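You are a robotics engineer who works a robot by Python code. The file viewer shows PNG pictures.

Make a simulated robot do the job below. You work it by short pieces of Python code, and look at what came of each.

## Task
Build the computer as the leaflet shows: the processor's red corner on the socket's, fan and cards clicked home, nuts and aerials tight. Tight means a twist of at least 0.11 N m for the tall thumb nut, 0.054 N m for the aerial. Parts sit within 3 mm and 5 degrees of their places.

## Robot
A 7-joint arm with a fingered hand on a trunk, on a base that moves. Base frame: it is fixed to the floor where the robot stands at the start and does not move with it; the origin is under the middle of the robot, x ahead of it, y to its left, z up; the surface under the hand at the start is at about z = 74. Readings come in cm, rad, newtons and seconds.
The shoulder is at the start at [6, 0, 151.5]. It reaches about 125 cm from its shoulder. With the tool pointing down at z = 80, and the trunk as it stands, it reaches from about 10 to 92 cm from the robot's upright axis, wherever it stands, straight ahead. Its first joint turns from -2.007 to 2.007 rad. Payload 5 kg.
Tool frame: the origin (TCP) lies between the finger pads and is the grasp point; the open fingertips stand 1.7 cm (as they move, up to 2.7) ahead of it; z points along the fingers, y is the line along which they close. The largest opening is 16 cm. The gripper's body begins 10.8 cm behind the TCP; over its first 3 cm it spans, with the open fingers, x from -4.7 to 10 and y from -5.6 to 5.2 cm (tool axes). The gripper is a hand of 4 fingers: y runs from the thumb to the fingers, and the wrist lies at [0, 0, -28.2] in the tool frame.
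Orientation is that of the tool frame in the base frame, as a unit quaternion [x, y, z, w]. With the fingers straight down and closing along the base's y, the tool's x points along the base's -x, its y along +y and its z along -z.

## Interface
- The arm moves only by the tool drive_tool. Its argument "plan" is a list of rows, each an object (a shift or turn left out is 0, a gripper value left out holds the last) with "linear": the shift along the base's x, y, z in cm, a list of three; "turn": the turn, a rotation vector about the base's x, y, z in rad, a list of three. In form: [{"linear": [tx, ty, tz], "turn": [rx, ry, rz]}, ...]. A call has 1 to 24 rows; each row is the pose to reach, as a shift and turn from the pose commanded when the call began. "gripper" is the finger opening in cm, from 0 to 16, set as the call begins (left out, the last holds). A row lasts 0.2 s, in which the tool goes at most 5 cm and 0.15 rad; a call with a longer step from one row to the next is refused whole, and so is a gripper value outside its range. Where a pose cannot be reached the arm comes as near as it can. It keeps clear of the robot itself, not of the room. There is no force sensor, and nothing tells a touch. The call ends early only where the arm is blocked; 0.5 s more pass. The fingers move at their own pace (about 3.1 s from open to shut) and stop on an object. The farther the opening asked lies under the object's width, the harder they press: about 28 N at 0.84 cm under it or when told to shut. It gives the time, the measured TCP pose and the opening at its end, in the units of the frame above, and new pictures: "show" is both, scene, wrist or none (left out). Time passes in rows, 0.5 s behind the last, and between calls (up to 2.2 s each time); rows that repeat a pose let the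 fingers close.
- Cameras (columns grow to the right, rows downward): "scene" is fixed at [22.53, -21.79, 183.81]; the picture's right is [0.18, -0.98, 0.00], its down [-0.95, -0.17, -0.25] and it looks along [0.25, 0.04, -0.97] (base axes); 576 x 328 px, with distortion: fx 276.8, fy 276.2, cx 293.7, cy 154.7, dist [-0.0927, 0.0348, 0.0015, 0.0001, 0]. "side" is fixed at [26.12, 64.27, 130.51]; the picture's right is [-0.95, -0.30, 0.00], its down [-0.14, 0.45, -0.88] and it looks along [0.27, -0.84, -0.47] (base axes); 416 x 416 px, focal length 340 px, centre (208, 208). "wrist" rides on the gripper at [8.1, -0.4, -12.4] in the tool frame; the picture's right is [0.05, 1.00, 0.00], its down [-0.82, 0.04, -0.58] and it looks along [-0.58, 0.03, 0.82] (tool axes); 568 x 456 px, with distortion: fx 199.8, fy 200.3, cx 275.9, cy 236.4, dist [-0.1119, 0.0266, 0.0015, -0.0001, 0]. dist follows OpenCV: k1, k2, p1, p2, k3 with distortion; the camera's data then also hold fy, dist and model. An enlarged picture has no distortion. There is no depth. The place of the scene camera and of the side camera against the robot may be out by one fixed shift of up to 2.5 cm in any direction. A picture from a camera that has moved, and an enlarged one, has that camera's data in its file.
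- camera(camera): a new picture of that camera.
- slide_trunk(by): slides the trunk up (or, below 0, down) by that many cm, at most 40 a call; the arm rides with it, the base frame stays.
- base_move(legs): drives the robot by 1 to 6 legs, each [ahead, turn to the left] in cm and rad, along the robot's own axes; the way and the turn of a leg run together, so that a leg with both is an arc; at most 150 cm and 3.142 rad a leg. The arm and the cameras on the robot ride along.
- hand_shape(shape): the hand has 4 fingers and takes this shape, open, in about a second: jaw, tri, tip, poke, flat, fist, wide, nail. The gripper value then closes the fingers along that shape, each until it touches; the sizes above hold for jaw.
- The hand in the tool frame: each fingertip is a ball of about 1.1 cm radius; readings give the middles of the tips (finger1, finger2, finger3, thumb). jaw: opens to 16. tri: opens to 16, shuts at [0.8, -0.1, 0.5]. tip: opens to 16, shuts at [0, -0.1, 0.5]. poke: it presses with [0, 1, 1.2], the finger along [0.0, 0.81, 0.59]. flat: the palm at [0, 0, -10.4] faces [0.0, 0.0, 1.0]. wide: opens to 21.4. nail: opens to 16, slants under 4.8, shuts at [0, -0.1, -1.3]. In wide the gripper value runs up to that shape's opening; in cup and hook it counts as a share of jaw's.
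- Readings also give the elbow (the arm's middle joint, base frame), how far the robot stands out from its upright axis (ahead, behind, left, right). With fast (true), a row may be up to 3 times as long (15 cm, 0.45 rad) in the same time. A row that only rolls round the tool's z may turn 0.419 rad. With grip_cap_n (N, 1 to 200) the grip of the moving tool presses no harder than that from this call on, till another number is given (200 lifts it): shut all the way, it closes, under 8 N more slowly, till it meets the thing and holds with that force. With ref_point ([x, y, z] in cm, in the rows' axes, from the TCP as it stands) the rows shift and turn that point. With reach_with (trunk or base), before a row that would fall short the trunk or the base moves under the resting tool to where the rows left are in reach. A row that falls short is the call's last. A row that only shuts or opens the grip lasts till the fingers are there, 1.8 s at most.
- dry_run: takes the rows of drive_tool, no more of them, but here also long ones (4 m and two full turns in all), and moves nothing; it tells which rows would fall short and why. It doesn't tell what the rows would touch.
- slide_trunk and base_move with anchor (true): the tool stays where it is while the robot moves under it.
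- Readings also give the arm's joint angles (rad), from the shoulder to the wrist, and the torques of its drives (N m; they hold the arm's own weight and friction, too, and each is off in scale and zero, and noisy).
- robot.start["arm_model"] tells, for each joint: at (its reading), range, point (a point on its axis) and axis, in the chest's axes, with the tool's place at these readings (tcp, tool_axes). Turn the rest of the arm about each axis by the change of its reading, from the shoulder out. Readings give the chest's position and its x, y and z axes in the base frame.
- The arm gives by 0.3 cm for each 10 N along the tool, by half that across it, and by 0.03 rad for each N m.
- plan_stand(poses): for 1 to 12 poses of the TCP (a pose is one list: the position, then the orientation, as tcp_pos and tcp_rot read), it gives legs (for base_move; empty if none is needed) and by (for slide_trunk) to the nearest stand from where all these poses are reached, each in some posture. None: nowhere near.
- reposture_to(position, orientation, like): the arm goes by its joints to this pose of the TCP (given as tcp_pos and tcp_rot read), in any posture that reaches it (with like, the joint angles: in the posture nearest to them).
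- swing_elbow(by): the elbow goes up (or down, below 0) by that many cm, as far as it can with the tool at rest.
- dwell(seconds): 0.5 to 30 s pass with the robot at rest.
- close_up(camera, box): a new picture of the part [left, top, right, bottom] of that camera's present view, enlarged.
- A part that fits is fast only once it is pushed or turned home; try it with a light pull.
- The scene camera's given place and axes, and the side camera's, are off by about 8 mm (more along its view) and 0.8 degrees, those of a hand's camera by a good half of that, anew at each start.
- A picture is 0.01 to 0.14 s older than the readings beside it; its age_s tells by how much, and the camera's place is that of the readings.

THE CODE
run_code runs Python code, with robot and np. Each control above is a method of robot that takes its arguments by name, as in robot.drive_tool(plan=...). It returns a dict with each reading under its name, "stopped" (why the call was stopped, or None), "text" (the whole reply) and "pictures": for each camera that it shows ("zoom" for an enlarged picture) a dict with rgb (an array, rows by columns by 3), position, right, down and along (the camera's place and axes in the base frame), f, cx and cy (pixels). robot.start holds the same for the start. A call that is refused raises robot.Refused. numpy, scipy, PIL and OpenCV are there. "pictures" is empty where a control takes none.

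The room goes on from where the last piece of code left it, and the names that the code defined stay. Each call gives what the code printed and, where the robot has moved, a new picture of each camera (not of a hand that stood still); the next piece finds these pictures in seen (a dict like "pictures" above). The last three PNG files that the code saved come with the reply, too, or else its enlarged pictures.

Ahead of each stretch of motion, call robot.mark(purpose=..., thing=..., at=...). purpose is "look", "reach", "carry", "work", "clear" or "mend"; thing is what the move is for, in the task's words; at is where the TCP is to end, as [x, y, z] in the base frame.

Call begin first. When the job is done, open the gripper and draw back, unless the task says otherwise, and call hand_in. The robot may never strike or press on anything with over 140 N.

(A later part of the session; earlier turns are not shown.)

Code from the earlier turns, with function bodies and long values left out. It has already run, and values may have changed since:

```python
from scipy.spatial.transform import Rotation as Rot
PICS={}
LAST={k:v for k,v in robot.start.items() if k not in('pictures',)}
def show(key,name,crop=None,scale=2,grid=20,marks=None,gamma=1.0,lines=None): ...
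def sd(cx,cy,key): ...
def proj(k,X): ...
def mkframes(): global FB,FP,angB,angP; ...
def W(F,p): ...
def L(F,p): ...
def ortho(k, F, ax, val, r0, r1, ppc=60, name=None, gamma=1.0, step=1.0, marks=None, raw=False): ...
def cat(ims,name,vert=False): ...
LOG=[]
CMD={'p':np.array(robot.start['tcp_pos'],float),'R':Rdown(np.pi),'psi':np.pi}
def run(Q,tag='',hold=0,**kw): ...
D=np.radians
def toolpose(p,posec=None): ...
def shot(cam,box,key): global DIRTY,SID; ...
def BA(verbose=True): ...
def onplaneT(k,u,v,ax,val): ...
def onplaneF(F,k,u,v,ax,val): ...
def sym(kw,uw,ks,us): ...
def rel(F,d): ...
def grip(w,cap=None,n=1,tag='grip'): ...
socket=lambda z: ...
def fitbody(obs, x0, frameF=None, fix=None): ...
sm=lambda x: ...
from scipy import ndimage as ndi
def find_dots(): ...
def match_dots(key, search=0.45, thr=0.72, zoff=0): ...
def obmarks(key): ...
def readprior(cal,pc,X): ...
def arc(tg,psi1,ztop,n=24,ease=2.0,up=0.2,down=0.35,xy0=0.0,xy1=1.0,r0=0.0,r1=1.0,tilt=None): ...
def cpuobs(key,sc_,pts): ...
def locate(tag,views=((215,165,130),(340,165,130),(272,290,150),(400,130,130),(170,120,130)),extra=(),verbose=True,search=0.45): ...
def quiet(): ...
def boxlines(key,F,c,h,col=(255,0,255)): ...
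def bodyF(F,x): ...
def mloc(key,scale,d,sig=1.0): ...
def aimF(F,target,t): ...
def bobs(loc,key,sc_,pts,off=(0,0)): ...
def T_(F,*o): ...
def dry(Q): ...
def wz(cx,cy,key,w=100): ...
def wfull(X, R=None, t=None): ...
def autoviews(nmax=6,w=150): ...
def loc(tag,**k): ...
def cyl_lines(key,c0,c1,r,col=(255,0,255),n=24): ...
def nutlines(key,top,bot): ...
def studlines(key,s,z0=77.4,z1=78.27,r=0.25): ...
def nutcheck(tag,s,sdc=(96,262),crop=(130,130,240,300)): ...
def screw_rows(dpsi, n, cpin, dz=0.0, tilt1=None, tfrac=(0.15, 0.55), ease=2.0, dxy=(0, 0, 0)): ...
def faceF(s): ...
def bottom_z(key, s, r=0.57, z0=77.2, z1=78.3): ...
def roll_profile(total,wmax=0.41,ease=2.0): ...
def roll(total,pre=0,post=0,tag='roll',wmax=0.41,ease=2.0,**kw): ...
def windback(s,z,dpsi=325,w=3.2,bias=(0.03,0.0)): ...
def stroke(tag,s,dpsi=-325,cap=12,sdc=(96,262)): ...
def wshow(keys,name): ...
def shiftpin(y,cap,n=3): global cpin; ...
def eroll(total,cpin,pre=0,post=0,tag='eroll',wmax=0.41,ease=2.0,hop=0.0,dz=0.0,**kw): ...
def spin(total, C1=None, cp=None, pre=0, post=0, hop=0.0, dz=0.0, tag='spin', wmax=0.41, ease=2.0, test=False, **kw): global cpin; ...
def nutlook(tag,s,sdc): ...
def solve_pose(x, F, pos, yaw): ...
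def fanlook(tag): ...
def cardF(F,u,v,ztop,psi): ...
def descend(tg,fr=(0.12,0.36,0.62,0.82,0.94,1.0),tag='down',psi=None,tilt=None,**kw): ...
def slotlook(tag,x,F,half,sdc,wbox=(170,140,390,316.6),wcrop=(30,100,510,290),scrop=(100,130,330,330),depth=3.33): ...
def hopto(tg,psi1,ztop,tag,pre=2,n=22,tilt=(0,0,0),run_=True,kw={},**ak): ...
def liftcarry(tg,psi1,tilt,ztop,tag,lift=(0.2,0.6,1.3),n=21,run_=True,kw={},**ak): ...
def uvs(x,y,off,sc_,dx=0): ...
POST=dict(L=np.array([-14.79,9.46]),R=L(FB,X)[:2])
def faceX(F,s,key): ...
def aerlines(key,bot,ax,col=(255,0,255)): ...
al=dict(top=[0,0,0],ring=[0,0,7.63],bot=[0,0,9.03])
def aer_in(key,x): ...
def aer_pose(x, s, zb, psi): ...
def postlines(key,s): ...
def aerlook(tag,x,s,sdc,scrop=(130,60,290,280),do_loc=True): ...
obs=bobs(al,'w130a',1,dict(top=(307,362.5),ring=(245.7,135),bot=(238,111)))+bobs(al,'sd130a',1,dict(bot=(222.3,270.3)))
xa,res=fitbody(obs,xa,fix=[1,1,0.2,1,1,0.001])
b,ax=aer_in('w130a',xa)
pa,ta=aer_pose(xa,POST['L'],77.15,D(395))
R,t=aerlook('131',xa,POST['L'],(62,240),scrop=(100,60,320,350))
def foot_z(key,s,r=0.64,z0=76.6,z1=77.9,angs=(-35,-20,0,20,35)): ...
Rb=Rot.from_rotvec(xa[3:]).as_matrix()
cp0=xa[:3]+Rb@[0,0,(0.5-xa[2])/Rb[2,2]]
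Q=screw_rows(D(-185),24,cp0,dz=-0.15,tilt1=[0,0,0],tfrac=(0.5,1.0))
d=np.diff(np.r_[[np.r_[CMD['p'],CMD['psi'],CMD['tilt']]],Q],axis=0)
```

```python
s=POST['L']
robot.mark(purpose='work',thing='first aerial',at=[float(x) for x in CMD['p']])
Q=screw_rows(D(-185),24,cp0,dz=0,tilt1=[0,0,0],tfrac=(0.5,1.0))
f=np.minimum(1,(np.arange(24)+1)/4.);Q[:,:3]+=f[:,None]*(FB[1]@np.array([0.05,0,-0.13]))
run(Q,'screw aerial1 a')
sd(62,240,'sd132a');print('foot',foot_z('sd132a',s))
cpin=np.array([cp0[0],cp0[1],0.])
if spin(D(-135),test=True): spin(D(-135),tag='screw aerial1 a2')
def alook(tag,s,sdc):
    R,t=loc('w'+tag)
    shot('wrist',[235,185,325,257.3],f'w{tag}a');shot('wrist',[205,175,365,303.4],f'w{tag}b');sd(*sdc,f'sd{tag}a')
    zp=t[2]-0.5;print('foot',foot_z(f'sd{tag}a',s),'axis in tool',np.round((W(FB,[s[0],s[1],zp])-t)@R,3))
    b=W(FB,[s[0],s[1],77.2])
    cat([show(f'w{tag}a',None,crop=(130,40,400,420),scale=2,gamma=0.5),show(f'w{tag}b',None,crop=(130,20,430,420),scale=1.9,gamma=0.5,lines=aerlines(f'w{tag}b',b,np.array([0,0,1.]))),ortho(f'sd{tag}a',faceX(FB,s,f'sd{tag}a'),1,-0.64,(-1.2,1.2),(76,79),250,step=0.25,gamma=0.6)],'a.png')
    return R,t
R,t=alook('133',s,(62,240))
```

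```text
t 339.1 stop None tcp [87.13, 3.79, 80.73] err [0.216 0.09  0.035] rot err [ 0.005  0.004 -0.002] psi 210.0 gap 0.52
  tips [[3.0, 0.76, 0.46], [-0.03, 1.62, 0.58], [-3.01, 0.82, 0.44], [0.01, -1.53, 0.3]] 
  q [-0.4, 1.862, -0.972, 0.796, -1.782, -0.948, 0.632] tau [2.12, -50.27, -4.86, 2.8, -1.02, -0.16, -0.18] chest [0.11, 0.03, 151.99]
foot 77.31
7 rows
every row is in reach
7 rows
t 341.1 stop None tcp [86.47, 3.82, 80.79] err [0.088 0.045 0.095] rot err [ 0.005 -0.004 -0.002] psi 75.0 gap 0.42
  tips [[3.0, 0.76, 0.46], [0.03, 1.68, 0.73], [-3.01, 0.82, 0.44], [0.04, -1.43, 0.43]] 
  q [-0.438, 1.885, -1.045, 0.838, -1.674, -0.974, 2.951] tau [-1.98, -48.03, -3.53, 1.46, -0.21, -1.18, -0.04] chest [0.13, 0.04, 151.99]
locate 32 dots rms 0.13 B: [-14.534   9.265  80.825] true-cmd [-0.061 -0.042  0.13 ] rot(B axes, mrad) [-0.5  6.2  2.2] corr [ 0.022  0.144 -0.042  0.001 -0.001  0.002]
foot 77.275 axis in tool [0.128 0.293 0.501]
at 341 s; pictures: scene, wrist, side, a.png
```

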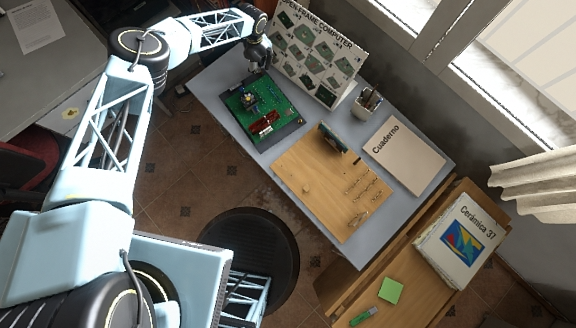

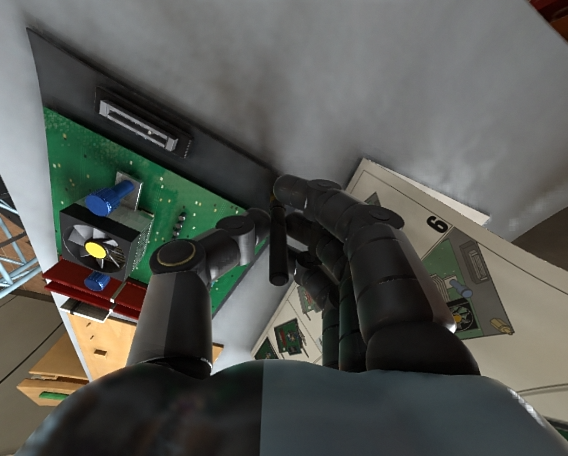

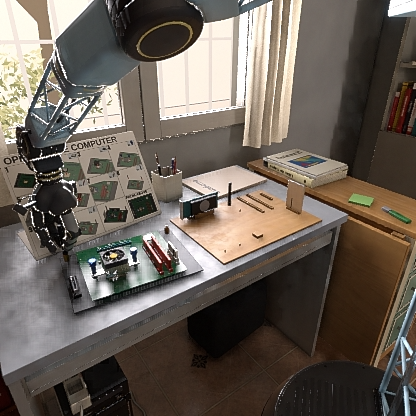

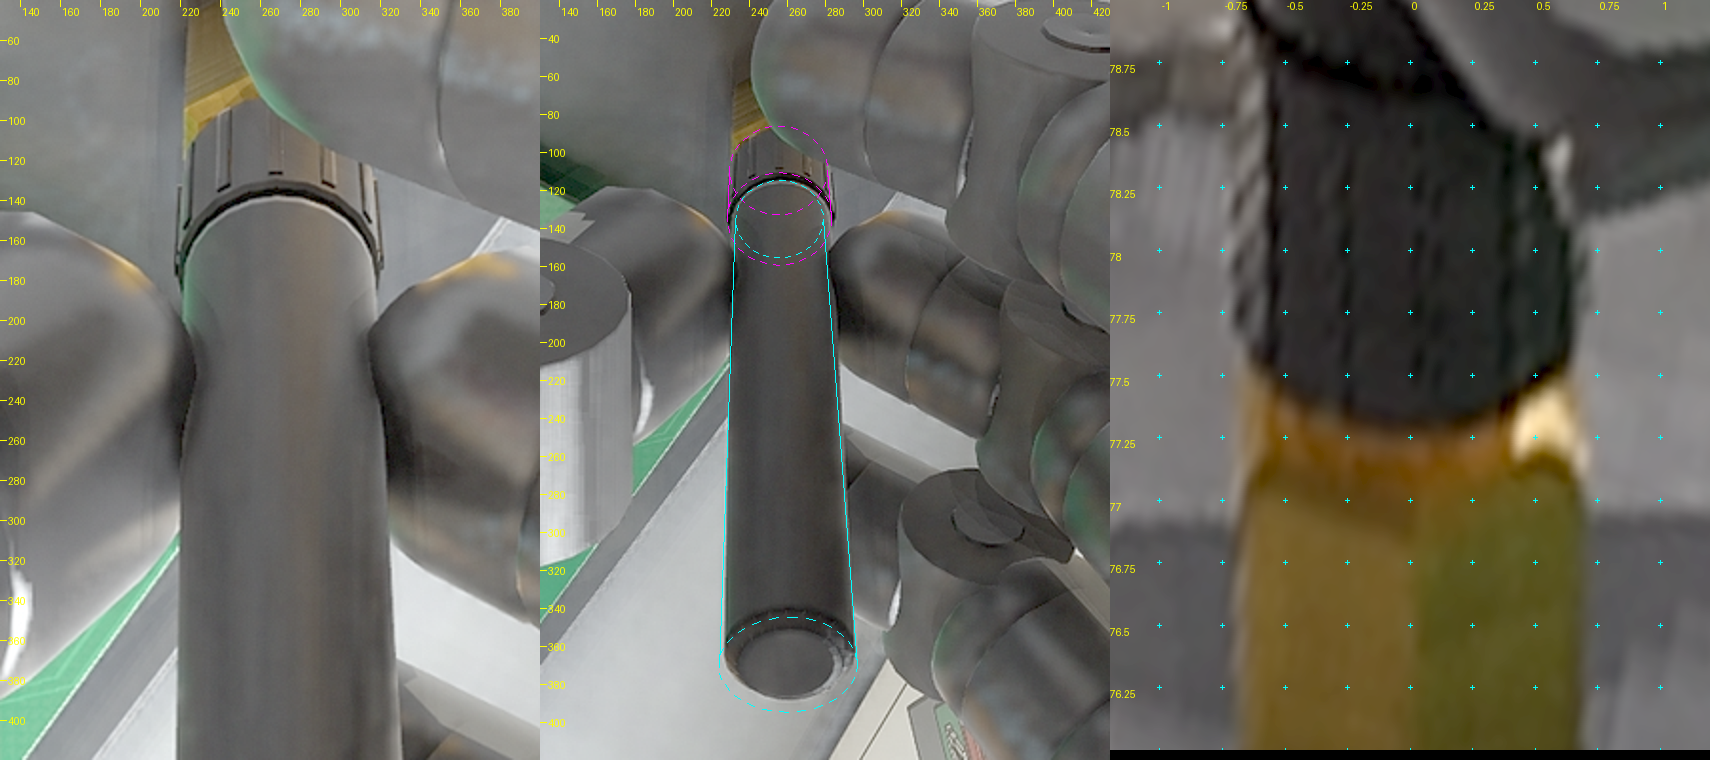

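```python
def cycle(tag,s,z,sdc,back=330,fwd=-330,cap=12,cp=(0,0.33,0),bias=(0.05,0.03),w=2.6):
    C=W(FB,[s[0]+bias[0],s[1]+bias[1],z])
    assert spin(D(back),C,cp,pre=3,test=True)
    spin(D(back),C,cp,pre=3,tag='wind back',gripper=w)
    R,t=loc('w'+tag+'o');a_=(W(FB,[s[0],s[1],t[2]-0.5])-t)@R;print('axis in tool',np.round(a_,3))
    assert LAST['stopped'] is None and abs(a_[0])<0.25 and abs(a_[1]-cp[1])<0.3
    C1=C+CMD['R']@np.array([0.7*a_[0],0.5*(a_[1]-cp[1]),0])
    if fwd:
        assert spin(D(fwd),C1,pre=4,test=True)
        spin(D(fwd),C1,pre=4,tag='stroke',gripper=0,grip_cap_n=cap)
        return alook(tag,s,sdc)
    return C1
R,t=cycle('134',s,80.7,(62,240))
```

```text
19 rows
every row is in reach
19 rows
t 347.0 stop None tcp [86.62, 3.98, 80.71] err [ 0.154 -0.095  0.01 ] rot err [ 0.001 -0.002  0.001] psi 405.0 gap 2.59
  tips [[3.0, 2.39, 0.73], [0.06, 2.35, 0.59], [-3.02, 2.35, 0.67], [0.03, -2.6, 0.4]] 
  q [-0.283, 1.73, -0.553, 0.827, -2.286, -0.756, -2.67] tau [0.21, -53.75, -2.1, -4.37, -0.06, 0.05, -0.15] chest [0.09, -0.01, 152.02]
locate 29 dots rms 0.42 B: [-14.76    9.161  80.802] true-cmd [-0.013  0.001  0.102] rot(B axes, mrad) [2.5 1.  1.6] corr [ 0.09   0.076  0.083 -0.     0.002  0.002]
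axis in tool [0.036 0.297 0.501]
20 rows
every row is in reach
20 rows
t 352.9 stop None tcp [86.38, 3.96, 80.65] err [-0.006  0.004 -0.05 ] rot err [ 0.003 -0.    -0.005] psi 75.0 gap 0.05
  tips [[2.98, 0.0, 0.36], [-0.01, 1.94, 0.56], [-2.9, 0.43, 0.34], [-0.01, -1.08, 0.33]] 
  q [-0.445, 1.888, -1.056, 0.84, -1.669, -0.981, 2.96] tau [-1.25, -55.51, -6.89, 0.26, 0.56, 0.68, -0.2] chest [-0.02, -0.05, 151.64]
locate 32 dots rms 0.14 B: [-14.545   9.014  80.656] true-cmd [ 0.062 -0.17  -0.044] rot(B axes, mrad) [ 0.1  0.2 -2.6] corr [ 0.124  0.099 -0.025  0.    -0.002  0.003]
foot 77.17 axis in tool [0.002 0.509 0.5  ]
at 353 s; pictures: scene, wrist, side, a.png
```

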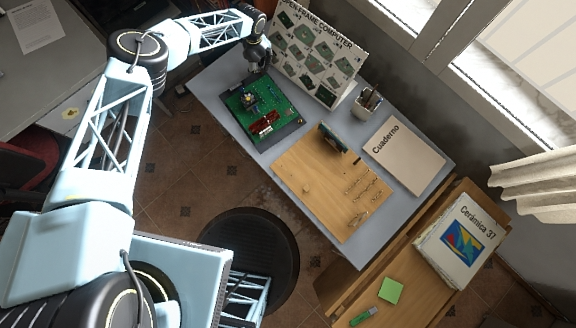

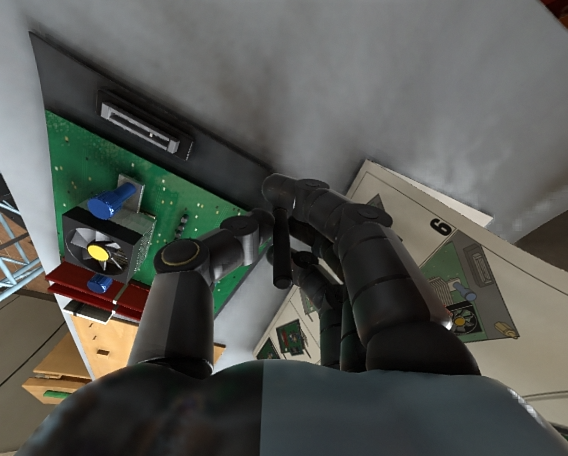

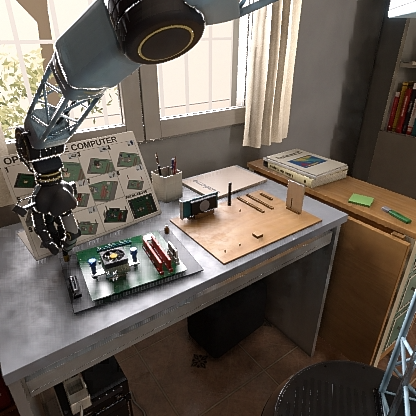

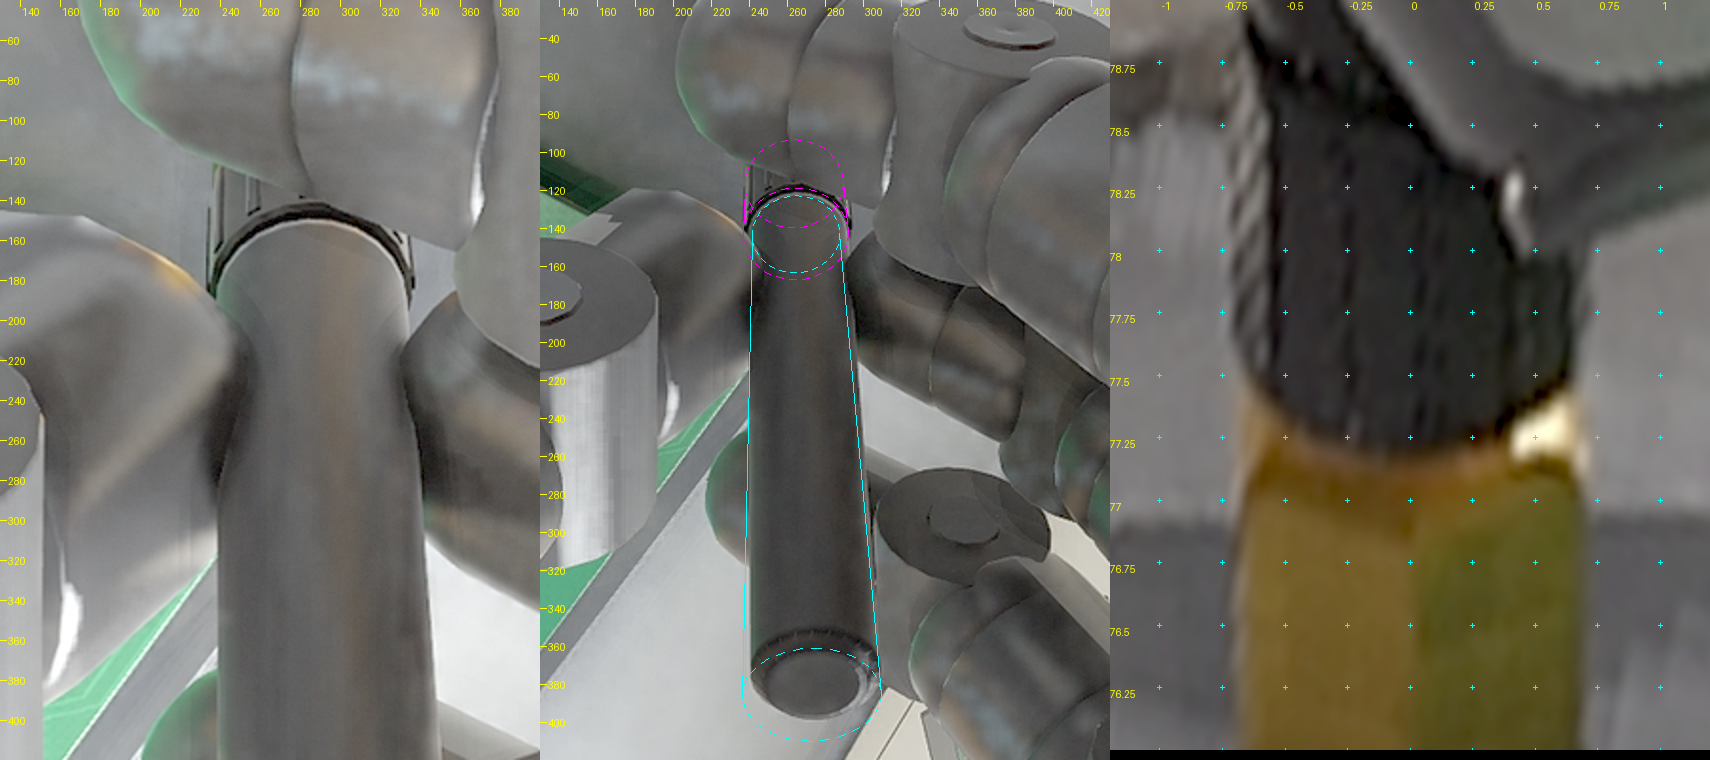

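```python
R,t=cycle('135',s,80.62,(62,240),cp=(0,0.42,0),bias=(0.0,0.03))
```

```text
19 rows
every row is in reach
19 rows
t 358.8 stop None tcp [86.56, 4.23, 80.58] err [ 0.123  0.056 -0.04 ] rot err [-0.002 -0.001  0.001] psi 405.0 gap 2.58
  tips [[3.0, 2.33, 0.71], [-0.03, 2.42, 0.63], [-2.97, 2.42, 0.63], [-0.01, -2.56, 0.33]] 
  q [-0.304, 1.737, -0.599, 0.833, -2.224, -0.771, -2.693] tau [-1.15, -54.98, -2.41, -3.82, -0.11, 0.01, -0.14] chest [0.01, -0.08, 151.59]
locate 30 dots rms 0.40 B: [-14.918   9.094  80.664] true-cmd [-0.118  0.024  0.044] rot(B axes, mrad) [ 3.7  1.2 -2.5] corr [ 0.13  -0.015 -0.03   0.001 -0.001 -0.002]
axis in tool [-0.119  0.367  0.501]
20 rows
every row is in reach
20 rows
t 364.6 stop None tcp [86.33, 3.86, 80.49] err [ 0.079 -0.086 -0.13 ] rot err [-0.003  0.    -0.002] psi 75.0 gap 0.0
  tips [[2.96, -0.04, 0.34], [-0.02, 2.0, 0.78], [-3.0, 0.45, 0.41], [-0.04, -1.07, 0.28]] 
  q [-0.438, 1.883, -1.037, 0.834, -1.693, -0.969, 2.962] tau [-0.1, -53.98, -5.14, 1.07, 0.18, 0.56, -0.23] chest [0.02, 0.04, 151.89]
locate 37 dots rms 0.10 B: [-14.429   9.007  80.549] true-cmd [ 0.076 -0.087 -0.071] rot(B axes, mrad) [ 0.6 -2.8  8.4] corr [0.069 0.025 0.034 0.001 0.    0.011]
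foot 77.055 axis in tool [0.095 0.572 0.499]
at 365 s; pictures: scene, wrist, side, a.png
```

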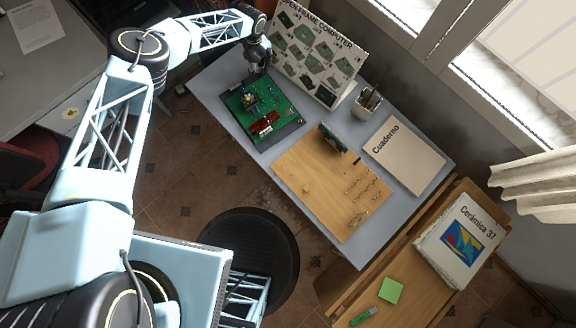

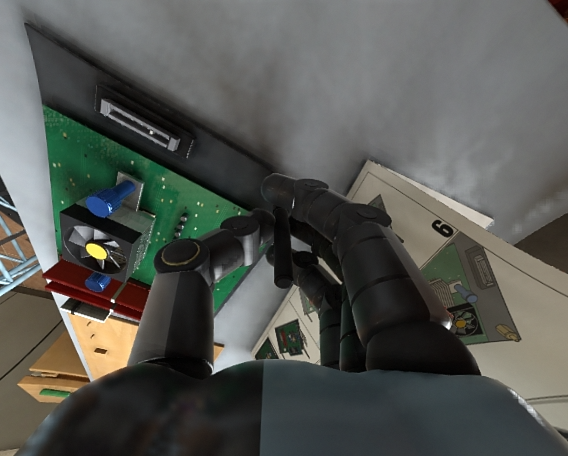

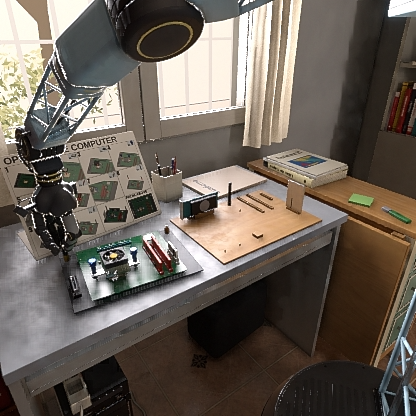

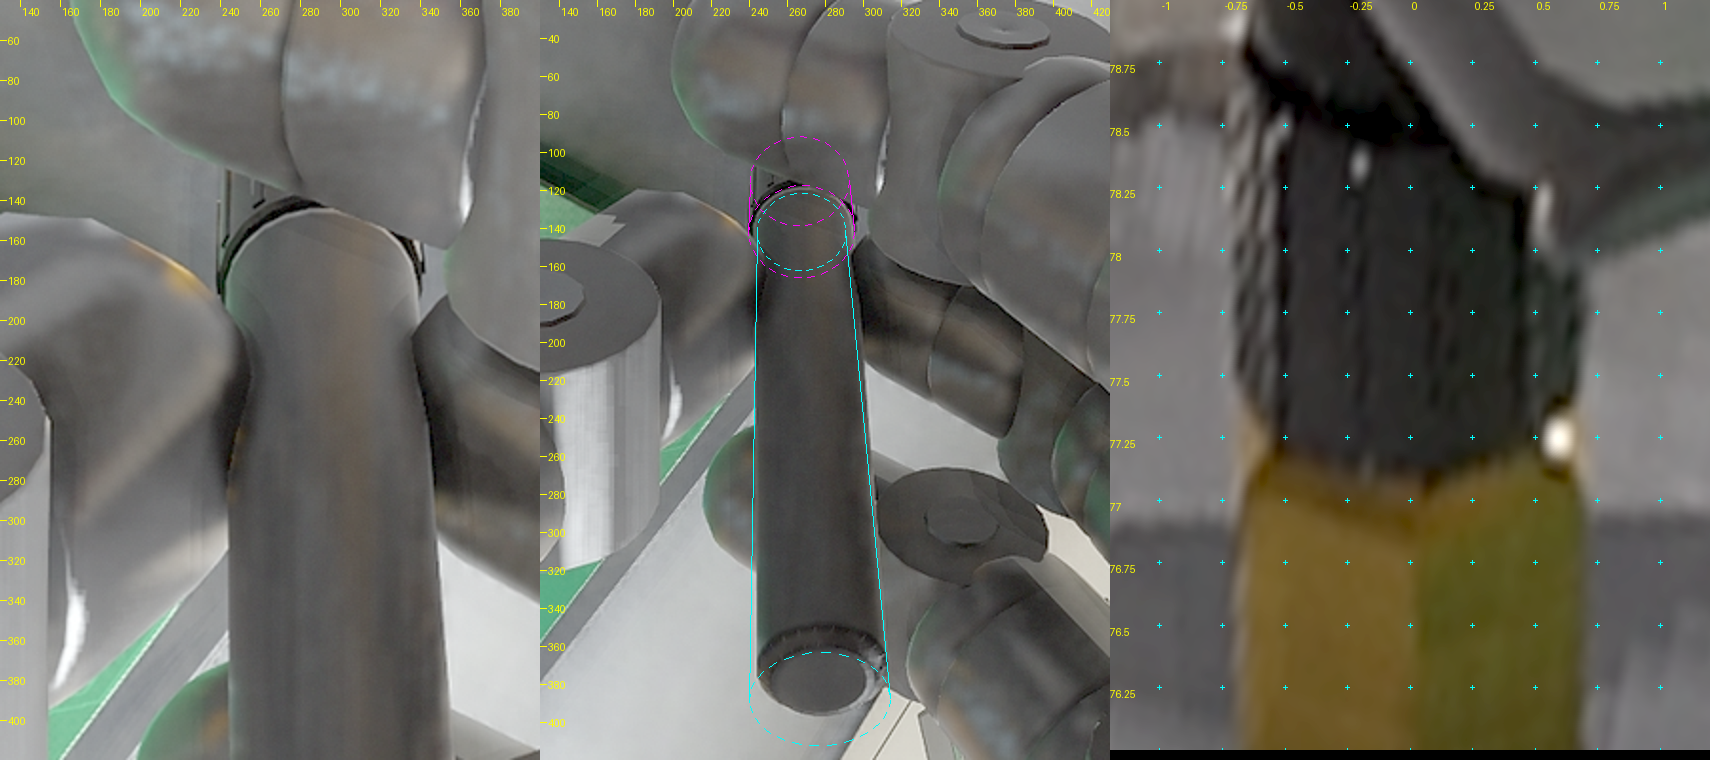

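```python
R,t=cycle('136',s,80.55,(62,240),fwd=-225,cp=(0,0.42,0),bias=(0.05,0.03))
cat([ortho(k,faceX(FB,s,k),1,-0.64,(-1.2,1.2),(76,79),250,step=0.25,gamma=0.6) for k in ['sd135a','sd136a']],'b.png')
```

```text
19 rows
every row is in reach
19 rows
t 370.5 stop None tcp [86.62, 4.0, 80.63] err [ 0.218 -0.138  0.08 ] rot err [ 0.002 -0.004  0.001] psi 405.0 gap 2.63
  tips [[2.94, 2.34, 0.69], [0.0, 2.38, 0.62], [-3.02, 2.3, 0.64], [-0.04, -2.58, 0.38]] 
  q [-0.253, 1.721, -0.483, 0.819, -2.386, -0.731, -2.634] tau [-2.59, -54.28, -0.72, -4.91, -0.07, -0.07, 0.08] chest [0.06, -0.04, 152.11]
locate 29 dots rms 0.40 B: [-14.849   9.151  80.624] true-cmd [-0.099  0.081  0.074] rot(B axes, mrad) [2.9 3.9 1. ] corr [ 0.029  0.022 -0.087 -0.     0.     0.001]
axis in tool [-0.054  0.309  0.501]
15 rows
every row is in reach
15 rows
t 375.6 stop None tcp [86.53, 3.24, 80.55] err [-0.103 -0.194  0.   ] rot err [ 0.002 -0.002 -0.004] psi 180.0 gap 0.11
  tips [[2.95, 0.44, 0.38], [0.08, 1.92, 0.68], [-2.94, 0.28, 0.41], [-0.07, -1.03, 0.34]] 
  q [-0.4, 1.855, -0.949, 0.817, -1.796, -0.929, 1.143] tau [-2.35, -53.97, -5.24, -2.53, 0.91, 0.58, -0.13] chest [0.12, 0.07, 151.92]
locate 26 dots rms 0.74 B: [-14.094   9.715  80.601] true-cmd [ 0.306 -0.009  0.051] rot(B axes, mrad) [-1.2 -0.7  6.6] corr [ 0.001  0.044  0.042 -0.001  0.     0.013]
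foot 77.045 axis in tool [-0.302  0.677  0.5  ]
at 376 s; pictures: scene, wrist, side, a.png, b.png
```

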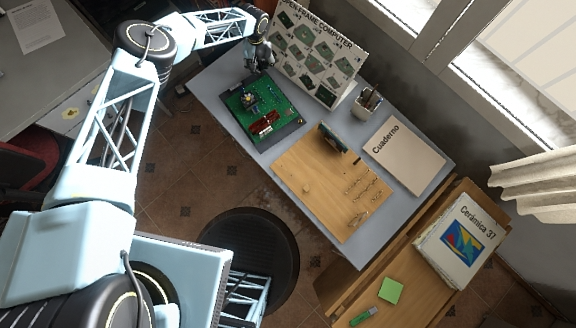

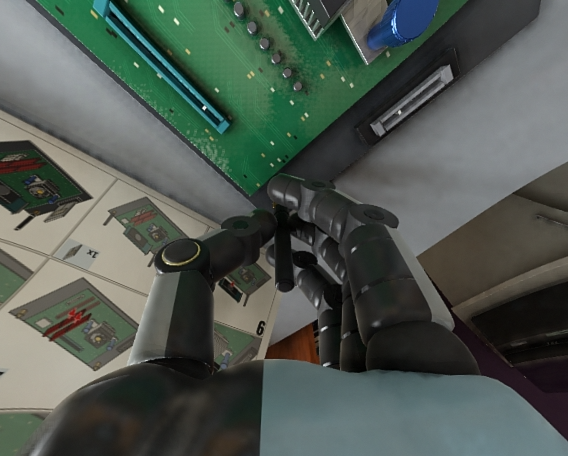

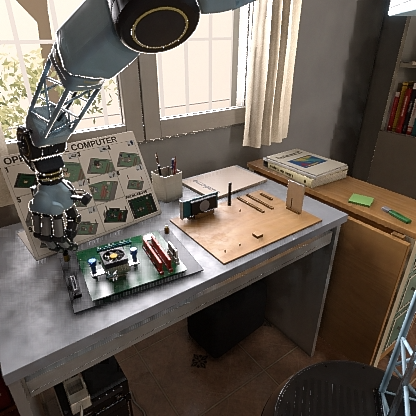

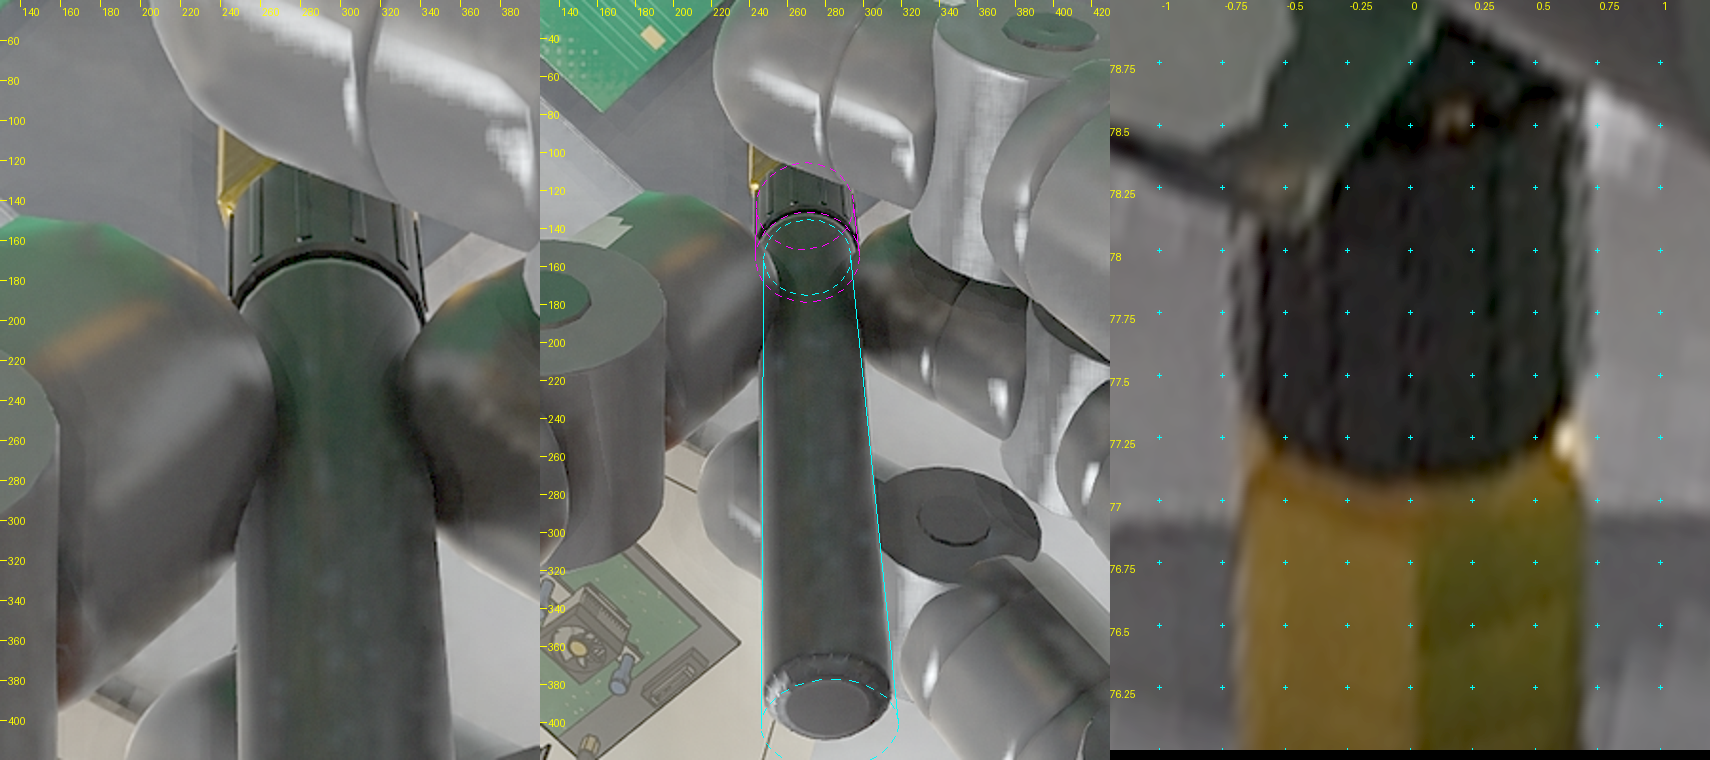

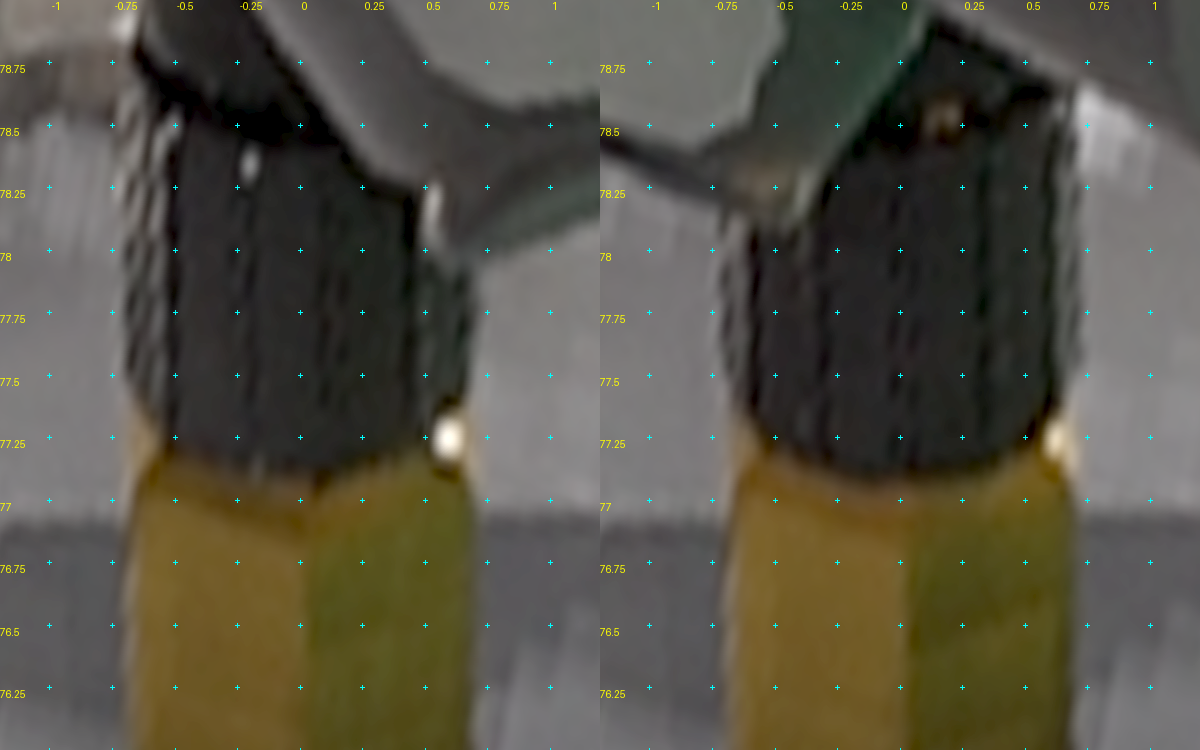

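```python
R,t=alook('140',POST['L'],(62,240))
print(R,t)
```

```text
locate 26 dots rms 0.73 B: [-14.094   9.715  80.601] true-cmd [ 0.306 -0.009  0.051] rot(B axes, mrad) [-1.2 -0.7  6.6] corr [ 0.001  0.044  0.042 -0.001  0.     0.013]
foot 77.05 axis in tool [-0.302  0.677  0.5  ]
[[-1.    -0.007 -0.001]
 [-0.007  1.     0.   ]
 [ 0.001  0.    -1.   ]] [86.415  3.219 80.601]
at 376 s; pictures: a.png
```

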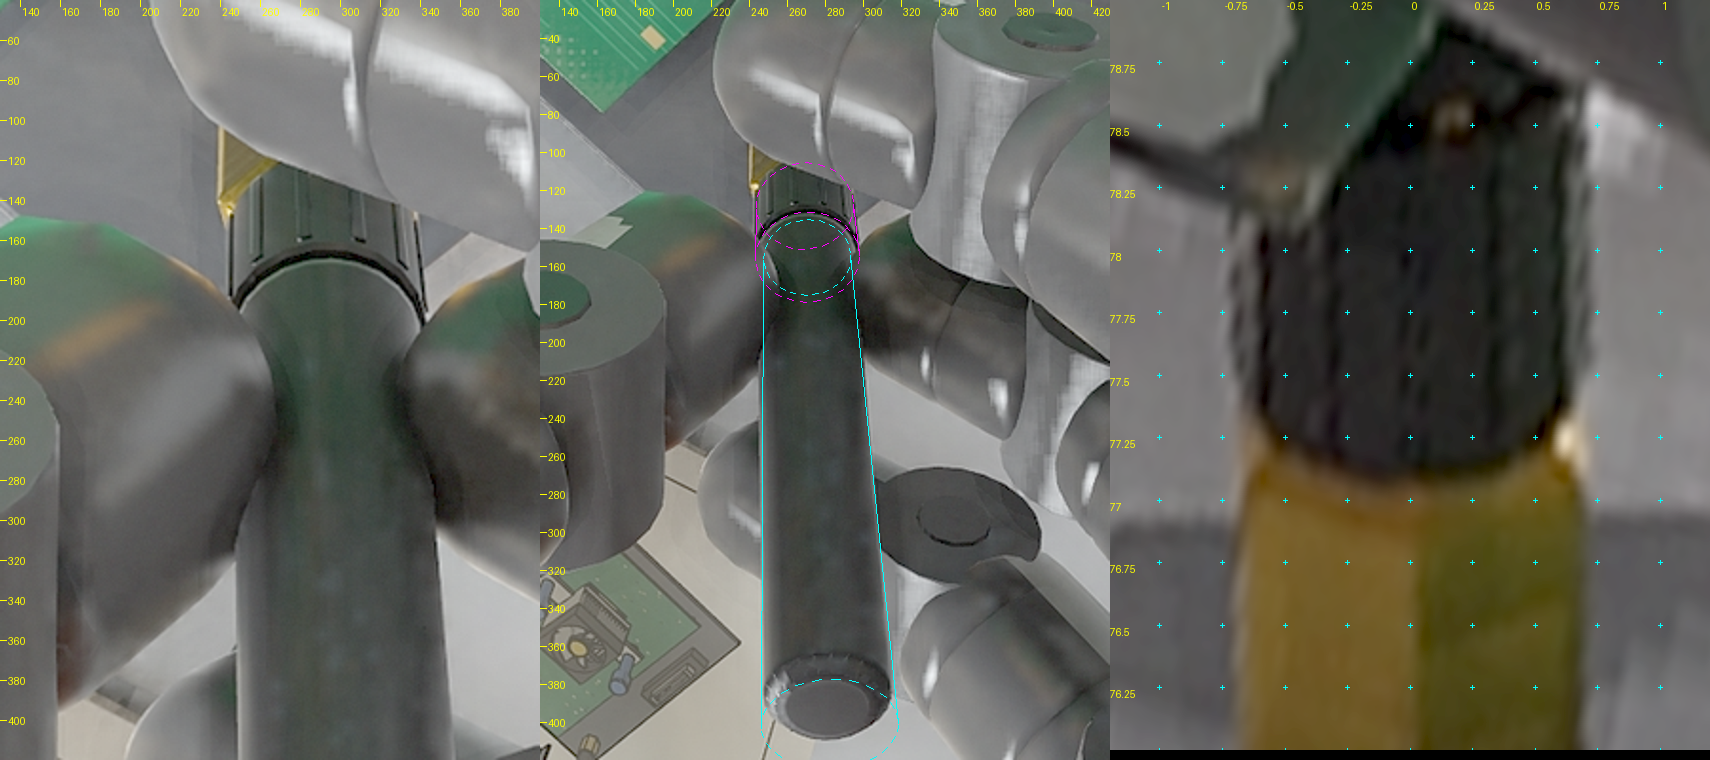

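```python
for i,(tag,l,p,R) in enumerate(LOG):
    print(i,tag[:18].ljust(18),l['t'],np.round(p,2),'gap',l['finger_gap'],'q7',l['joint angles'][6],'tau7',l['joint torques'][6],'tau2',l['joint torques'][1], l['fingertips'][1],l['fingertips'][3])
```

```text
-0.04, 2.68, 0.66] [0.01, -2.97, 0.45]
76 stroke4            212.8 [66.67  1.46 81.52] gap 0.42 q7 2.862 tau7 -0.26 tau2 -46.48 [0.01, 2.21, 0.64] [0.02, -1.43, 0.27]
77 wind back          218.6 [66.8   1.56 81.5 ] gap 3.36 q7 -2.232 tau7 0.2 tau2 -48.71 [-0.02, 2.78, 0.63] [-0.03, -2.96, 0.37]
78 grip               220.8 [66.69  1.8  81.5 ] gap 0.79 q7 -2.335 tau7 -0.11 tau2 -48.93 [0.01, 2.31, 0.76] [-0.05, -1.13, 0.35]
79 tighten            225.4 [66.3   1.12 81.5 ] gap 0.28 q7 1.946 tau7 0.06 tau2 -45.06 [0.01, 2.41, 0.8] [-0.01, -1.01, 0.42]
80 tighten            226.9 [66.5   1.66 81.5 ] gap 0.08 q7 2.841 tau7 -0.3 tau2 -51.78 [-0.01, 2.15, 0.68] [-0.01, -1.01, 0.42]
81 above fan          233.8 [ 54.64 -27.33  80.  ] gap 6.48 q7 -0.171 tau7 -0.16 tau2 -41.08 [-0.02, 4.26, 0.67] [-0.04, -4.41, 0.42]
82 fan down           235.2 [ 54.65 -27.43  76.45] gap 6.48 q7 -0.157 tau7 0.1 tau2 -40.0 [-0.01, 4.26, 0.61] [-0.04, -4.41, 0.42]
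83 grip fan           236.7 [ 54.65 -27.43  76.28] gap 5.43 q7 -0.157 tau7 -0.15 tau2 -35.82 [-0.05, 3.78, 0.57] [0.05, -4.15, 0.39]
84 lift fan           238.4 [ 54.25 -27.13  79.08] gap 5.08 q7 -0.187 tau7 0.04 tau2 -40.97 [-0.05, 3.78, 0.57] [-0.04, -3.73, 0.3]
85 carry fan          242.9 [70.12  4.38 82.48] gap 5.03 q7 -0.182 tau7 -0.13 tau2 -47.13 [-0.05, 3.78, 0.57] [-0.04, -3.73, 0.3]
86 fan near           244.0 [70.13  4.58 81.67] gap 5.03 q7 -0.215 tau7 -0.15 tau2 -46.55 [-0.05, 3.78, 0.57] [-0.04, -3.73, 0.3]
87 press fan          245.5 [70.19  4.52 80.77] gap 5.07 q7 -0.213 tau7 -0.09 tau2 -40.48 [-0.05, 3.78, 0.57] [0.03, -3.82, 0.32]
88 press fan          246.2 [70.19  4.52 80.37] gap 5.12 q7 -0.216 tau7 0.01 tau2 -37.4 [-0.05, 3.78, 0.57] [-0.04, -3.68, 0.27]
89 unload             246.9 [70.19  4.52 81.3 ] gap 5.05 q7 -0.216 tau7 0.04 tau2 -48.26 [-0.01, 3.85, 0.61] [-0.04, -3.68, 0.27]
90 pull fan           248.1 [70.19  4.52 81.85] gap 5.11 q7 -0.211 tau7 0.08 tau2 -47.89 [-0.02, 3.93, 0.72] [-0.01, -3.82, 0.43]
91 fan again          249.7 [70.08  4.52 81.6 ] gap 4.88 q7 -0.215 tau7 0.04 tau2 -47.35 [-0.02, 3.93, 0.72] [-0.01, -3.74, 0.38]
92 set fan            250.8 [70.16  4.44 80.9 ] gap 4.86 q7 -0.232 tau7 -0.01 tau2 -38.18 [-0.02, 3.93, 0.72] [-0.01, -3.74, 0.38]
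93 press fan          252.0 [70.16  4.44 79.6 ] gap 4.96 q7 -0.241 tau7 0.02 tau2 -22.6 [-0.03, 4.01, 0.6] [-0.1, -3.38, 0.14]
94 unload             252.9 [70.16  4.44 81.1 ] gap 4.92 q7 -0.237 tau7 0.11 tau2 -42.78 [-0.03, 4.01, 0.6] [0.03, -3.58, 0.33]
95 pull fan           254.6 [70.16  4.44 81.8 ] gap 4.92 q7 -0.23 tau7 0.02 tau2 -50.31 [-0.02, 3.92, 0.68] [0.0, -3.85, 0.32]
96 tip                255.5 [70.16  4.44 81.8 ] gap 15.99 q7 -0.23 tau7 -0.1 tau2 -46.65 [0.01, 8.91, 0.71] [-0.08, -8.86, 0.64]
97 above ram1         261.0 [ 45.63 -44.65  81.3 ] gap 14.07 q7 1.826 tau7 -0.21 tau2 -44.24 [-0.01, 8.09, 0.59] [-0.03, -8.46, 0.42]
98 ram1 down          262.4 [ 45.6  -44.79  78.05] gap 14.07 q7 1.847 tau7 -0.18 tau2 -45.16 [-0.01, 8.09, 0.59] [-0.03, -8.46, 0.42]
99 grip ram1          264.3 [ 45.62 -44.72  78.05] gap 12.99 q7 1.848 tau7 -0.22 tau2 -42.39 [-0.06, 7.34, 0.72] [-0.01, -7.7, 0.54]
100 lift ram1          266.0 [ 45.62 -44.72  80.25] gap 13.36 q7 1.834 tau7 -0.09 tau2 -45.02 [0.01, 7.27, 0.7] [-0.02, -7.74, 0.52]
101 carry ram1         271.0 [62.   -3.95 80.4 ] gap 13.36 q7 2.48 tau7 -0.09 tau2 -45.5 [0.01, 7.27, 0.7] [-0.02, -7.74, 0.52]
102 ram1 in            272.5 [61.97 -3.93 79.25] gap 13.34 q7 2.492 tau7 -0.12 tau2 -40.91 [-0.02, 7.28, 0.58] [-0.02, -7.74, 0.52]
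103 press ram1         273.8 [61.79 -3.98 78.7 ] gap 13.04 q7 2.473 tau7 -0.14 tau2 -36.63 [0.02, 7.26, 0.63] [0.12, -7.69, 0.5]
104 press ram1         275.1 [61.69 -3.92 77.8 ] gap 12.92 q7 2.503 tau7 -0.03 tau2 -33.58 [0.02, 7.26, 0.63] [-0.04, -7.48, 0.57]
105 unload             275.9 [61.87 -3.95 78.55] gap 12.91 q7 2.505 tau7 -0.01 tau2 -44.63 [0.02, 7.26, 0.63] [-0.04, -7.48, 0.57]
106 pull ram1          277.6 [61.87 -3.95 79.45] gap 13.38 q7 2.51 tau7 -0.08 tau2 -46.49 [0.04, 7.49, 0.64] [-0.03, -7.81, 0.41]
107 to ram2            283.7 [ 42.94 -48.31  78.25] gap 14.65 q7 1.815 tau7 -0.15 tau2 -44.17 [-0.05, 8.28, 0.75] [-0.05, -8.61, 0.4]
108 grip ram2          285.1 [ 42.85 -48.33  78.25] gap 13.0 q7 1.812 tau7 -0.1 tau2 -44.68 [-0.01, 7.31, 0.71] [0.0, -7.79, 0.51]
109 carry ram2         290.4 [63.7  -2.17 80.53] gap 13.42 q7 2.606 tau7 -0.23 tau2 -45.85 [-0.01, 7.31, 0.71] [0.0, -7.79, 0.51]
110 ram2 in            291.6 [63.63 -2.25 79.48] gap 13.39 q7 2.606 tau7 0.17 tau2 -41.26 [-0.01, 7.31, 0.71] [0.0, -7.79, 0.51]
111 press ram2         293.6 [63.47 -2.13 77.95] gap 13.05 q7 2.62 tau7 -0.15 tau2 -32.02 [-0.04, 7.27, 0.64] [0.0, -7.61, 0.52]
112 unload             294.2 [63.62 -2.22 78.6 ] gap 13.05 q7 2.621 tau7 -0.05 tau2 -44.23 [-0.04, 7.27, 0.64] [0.0, -7.61, 0.52]
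113 pull ram2          295.9 [63.62 -2.22 79.5 ] gap 13.52 q7 2.62 tau7 -0.03 tau2 -49.82 [0.01, 7.33, 0.7] [-0.09, -7.79, 0.5]
114 release ram2       298.3 [63.62 -2.22 83.1 ] gap 14.43 q7 2.613 tau7 -0.15 tau2 -45.79 [0.01, 8.15, 0.65] [-0.02, -8.55, 0.54]
115 above plug         303.4 [ 41.02 -53.2   87.5 ] gap 6.69 q7 -1.29 tau7 0.03 tau2 -41.56 [-0.05, 4.37, 0.7] [0.05, -4.72, 0.34]
116 plug down          305.4 [ 41.07 -53.2   78.8 ] gap 6.69 q7 -1.267 tau7 -0.34 tau2 -42.87 [-0.05, 4.37, 0.7] [0.05, -4.72, 0.34]
117 grip plug          307.0 [ 41.07 -53.2   78.8 ] gap 4.84 q7 -1.274 tau7 -0.25 tau2 -43.18 [0.05, 3.4, 0.61] [-0.01, -3.84, 0.37]
118 carry plug         312.3 [58.66 -4.55 81.03] gap 4.81 q7 -0.658 tau7 -0.22 tau2 -43.77 [0.05, 3.4, 0.61] [-0.05, -3.71, 0.43]
119 plug in            313.5 [58.57 -4.54 79.95] gap 4.83 q7 -0.661 tau7 -0.22 tau2 -38.89 [0.05, 3.4, 0.61] [-0.05, -3.71, 0.43]
120 press plug         315.4 [58.43 -4.39 78.5 ] gap 4.87 q7 -0.66 tau7 -0.07 tau2 -31.18 [0.01, 3.47, 0.51] [0.02, -3.58, 0.35]
121 unload             316.1 [58.61 -4.5  79.25] gap 4.87 q7 -0.66 tau7 -0.03 tau2 -39.45 [-0.04, 3.42, 0.63] [0.02, -3.58, 0.35]
122 pull plug          317.8 [58.61 -4.5  80.15] gap 4.78 q7 -0.663 tau7 -0.03 tau2 -44.84 [-0.02, 3.64, 0.68] [0.05, -3.86, 0.4]
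123 jaw                318.7 [58.61 -4.5  80.15] gap 15.99 q7 -0.665 tau7 -0.09 tau2 -42.31 [-0.02, 8.79, 0.79] [-0.04, -8.87, 0.64]
124 to aerial1         323.9 [ 48.03 -38.83  78.49] gap 2.88 q7 -2.644 tau7 -0.22 tau2 -38.09 [-0.09, 2.46, 0.54] [-0.01, -2.71, 0.4]
125 grip aerial1       325.8 [ 47.86 -38.83  78.44] gap 0.44 q7 -2.648 tau7 -0.18 tau2 -40.03 [-0.02, 1.76, 0.67] [-0.05, -1.41, 0.37]
126 lift aerial1       327.4 [ 47.86 -38.83  80.74] gap 0.43 q7 -2.665 tau7 -0.2 tau2 -37.24 [-0.02, 1.76, 0.67] [-0.05, -1.41, 0.37]
127 carry aerial1      332.5 [86.44  4.13 82.  ] gap 0.47 q7 -2.635 tau7 -0.36 tau2 -51.27 [-0.05, 1.63, 0.68] [-0.05, -1.41, 0.37]
128 aerial on          334.0 [86.39  4.06 80.78] gap 0.47 q7 -2.632 tau7 -0.15 tau2 -52.47 [-0.05, 1.63, 0.68] [-0.05, -1.41, 0.37]
129 screw aerial1 a    339.1 [86.91  3.7  80.7 ] gap 0.52 q7 0.632 tau7 -0.18 tau2 -50.27 [-0.03, 1.62, 0.58] [0.01, -1.53, 0.3]
130 screw aerial1 a2   341.1 [86.38  3.77 80.7 ] gap 0.42 q7 2.951 tau7 -0.04 tau2 -48.03 [0.03, 1.68, 0.73] [0.04, -1.43, 0.43]
131 wind back          347.0 [86.47  4.07 80.7 ] gap 2.59 q7 -2.67 tau7 -0.15 tau2 -53.75 [0.06, 2.35, 0.59] [0.03, -2.6, 0.4]
132 stroke             352.9 [86.39  3.96 80.7 ] gap 0.05 q7 2.96 tau7 -0.2 tau2 -55.51 [-0.01, 1.94, 0.56] [-0.01, -1.08, 0.33]
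133 wind back          358.8 [86.44  4.17 80.62] gap 2.58 q7 -2.693 tau7 -0.14 tau2 -54.98 [-0.03, 2.42, 0.63] [-0.01, -2.56, 0.33]
134 stroke             364.6 [86.25  3.95 80.62] gap 0.0 q7 2.962 tau7 -0.23 tau2 -53.98 [-0.02, 2.0, 0.78] [-0.04, -1.07, 0.28]
135 wind back          370.5 [86.4   4.14 80.55] gap 2.63 q7 -2.634 tau7 0.08 tau2 -54.28 [0.0, 2.38, 0.62] [-0.04, -2.58, 0.38]
136 stroke             375.6 [86.63  3.43 80.55] gap 0.11 q7 1.143 tau7 -0.13 tau2 -53.97 [0.08, 1.92, 0.68] [-0.07, -1.03, 0.34]
at 376 s; pictures: none, as the robot has not moved
```

```python
def knurl(key,s,zr,r=0.66,span=50,F=None):
    F=faceX(FB,s,key);an=np.radians(np.arange(-span,span+.1,0.5));zs=np.linspace(zr[0],zr[1],25)
    G=np.stack([r*np.sin(an)[None]+0*zs[:,None],-r*np.cos(an)[None]+0*zs[:,None],zs[:,None]+0*an[None]],-1)
    uv=proj(key,W(F,G))-0.5;g=PICS[key]['rgb'].astype(float).mean(2)
    pr=ndi.map_coordinates(g,[uv[...,1],uv[...,0]],order=1).mean(0);pr=pr-ndi.gaussian_filter1d(pr,30)
    a0=np.arctan2(-F[1][1,1],-F[1][0,1])
    c=(pr*np.hanning(len(an))*np.exp(-12j*(an+a0))).sum()
    return round(float(np.degrees(-np.angle(c)/12)%30),1),round(abs(c)/len(an),2)
for k in ['sd132a','sd134a','sd136a','sd140a']:
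    if k in PICS: print(k,knurl(k,POST['L'],(77.45,77.95)))
robot.mark(purpose='work',thing='first aerial',at=[86.8,3.3,80.55])
C=W(FB,[POST['L'][0]+0.05,POST['L'][1]+0.03,80.55])
print('old C',CMD['p']+CMD['R']@cpin,'nominal',C)
# axis position in commanded frame: true axis minus free (true - reading) offset
R,t=loc('w140t');off=t-np.array(LAST['tcp_pos']);ax_=W(FB,[*POST['L'],80.55])-off;print('axis in reading frame',ax_,off)
```

```text
sd132a (20.5, np.float64(0.24))
sd134a (6.1, np.float64(0.32))
sd136a (1.9, np.float64(0.32))
sd140a (1.2, np.float64(0.33))
old C [86.633  3.854 80.55 ] nominal [86.699  3.841 80.55 ]
locate 26 dots rms 0.74 B: [-14.094   9.715  80.601] true-cmd [ 0.306 -0.009  0.051] rot(B axes, mrad) [-1.2 -0.7  6.6] corr [ 0.001  0.044  0.042 -0.001  0.     0.013]
axis in reading frame [86.827  3.919 80.499] [-0.115 -0.021  0.051]
at 376 s; pictures: 832_zoom.png, 833_zoom.png, 834_zoom.png
```

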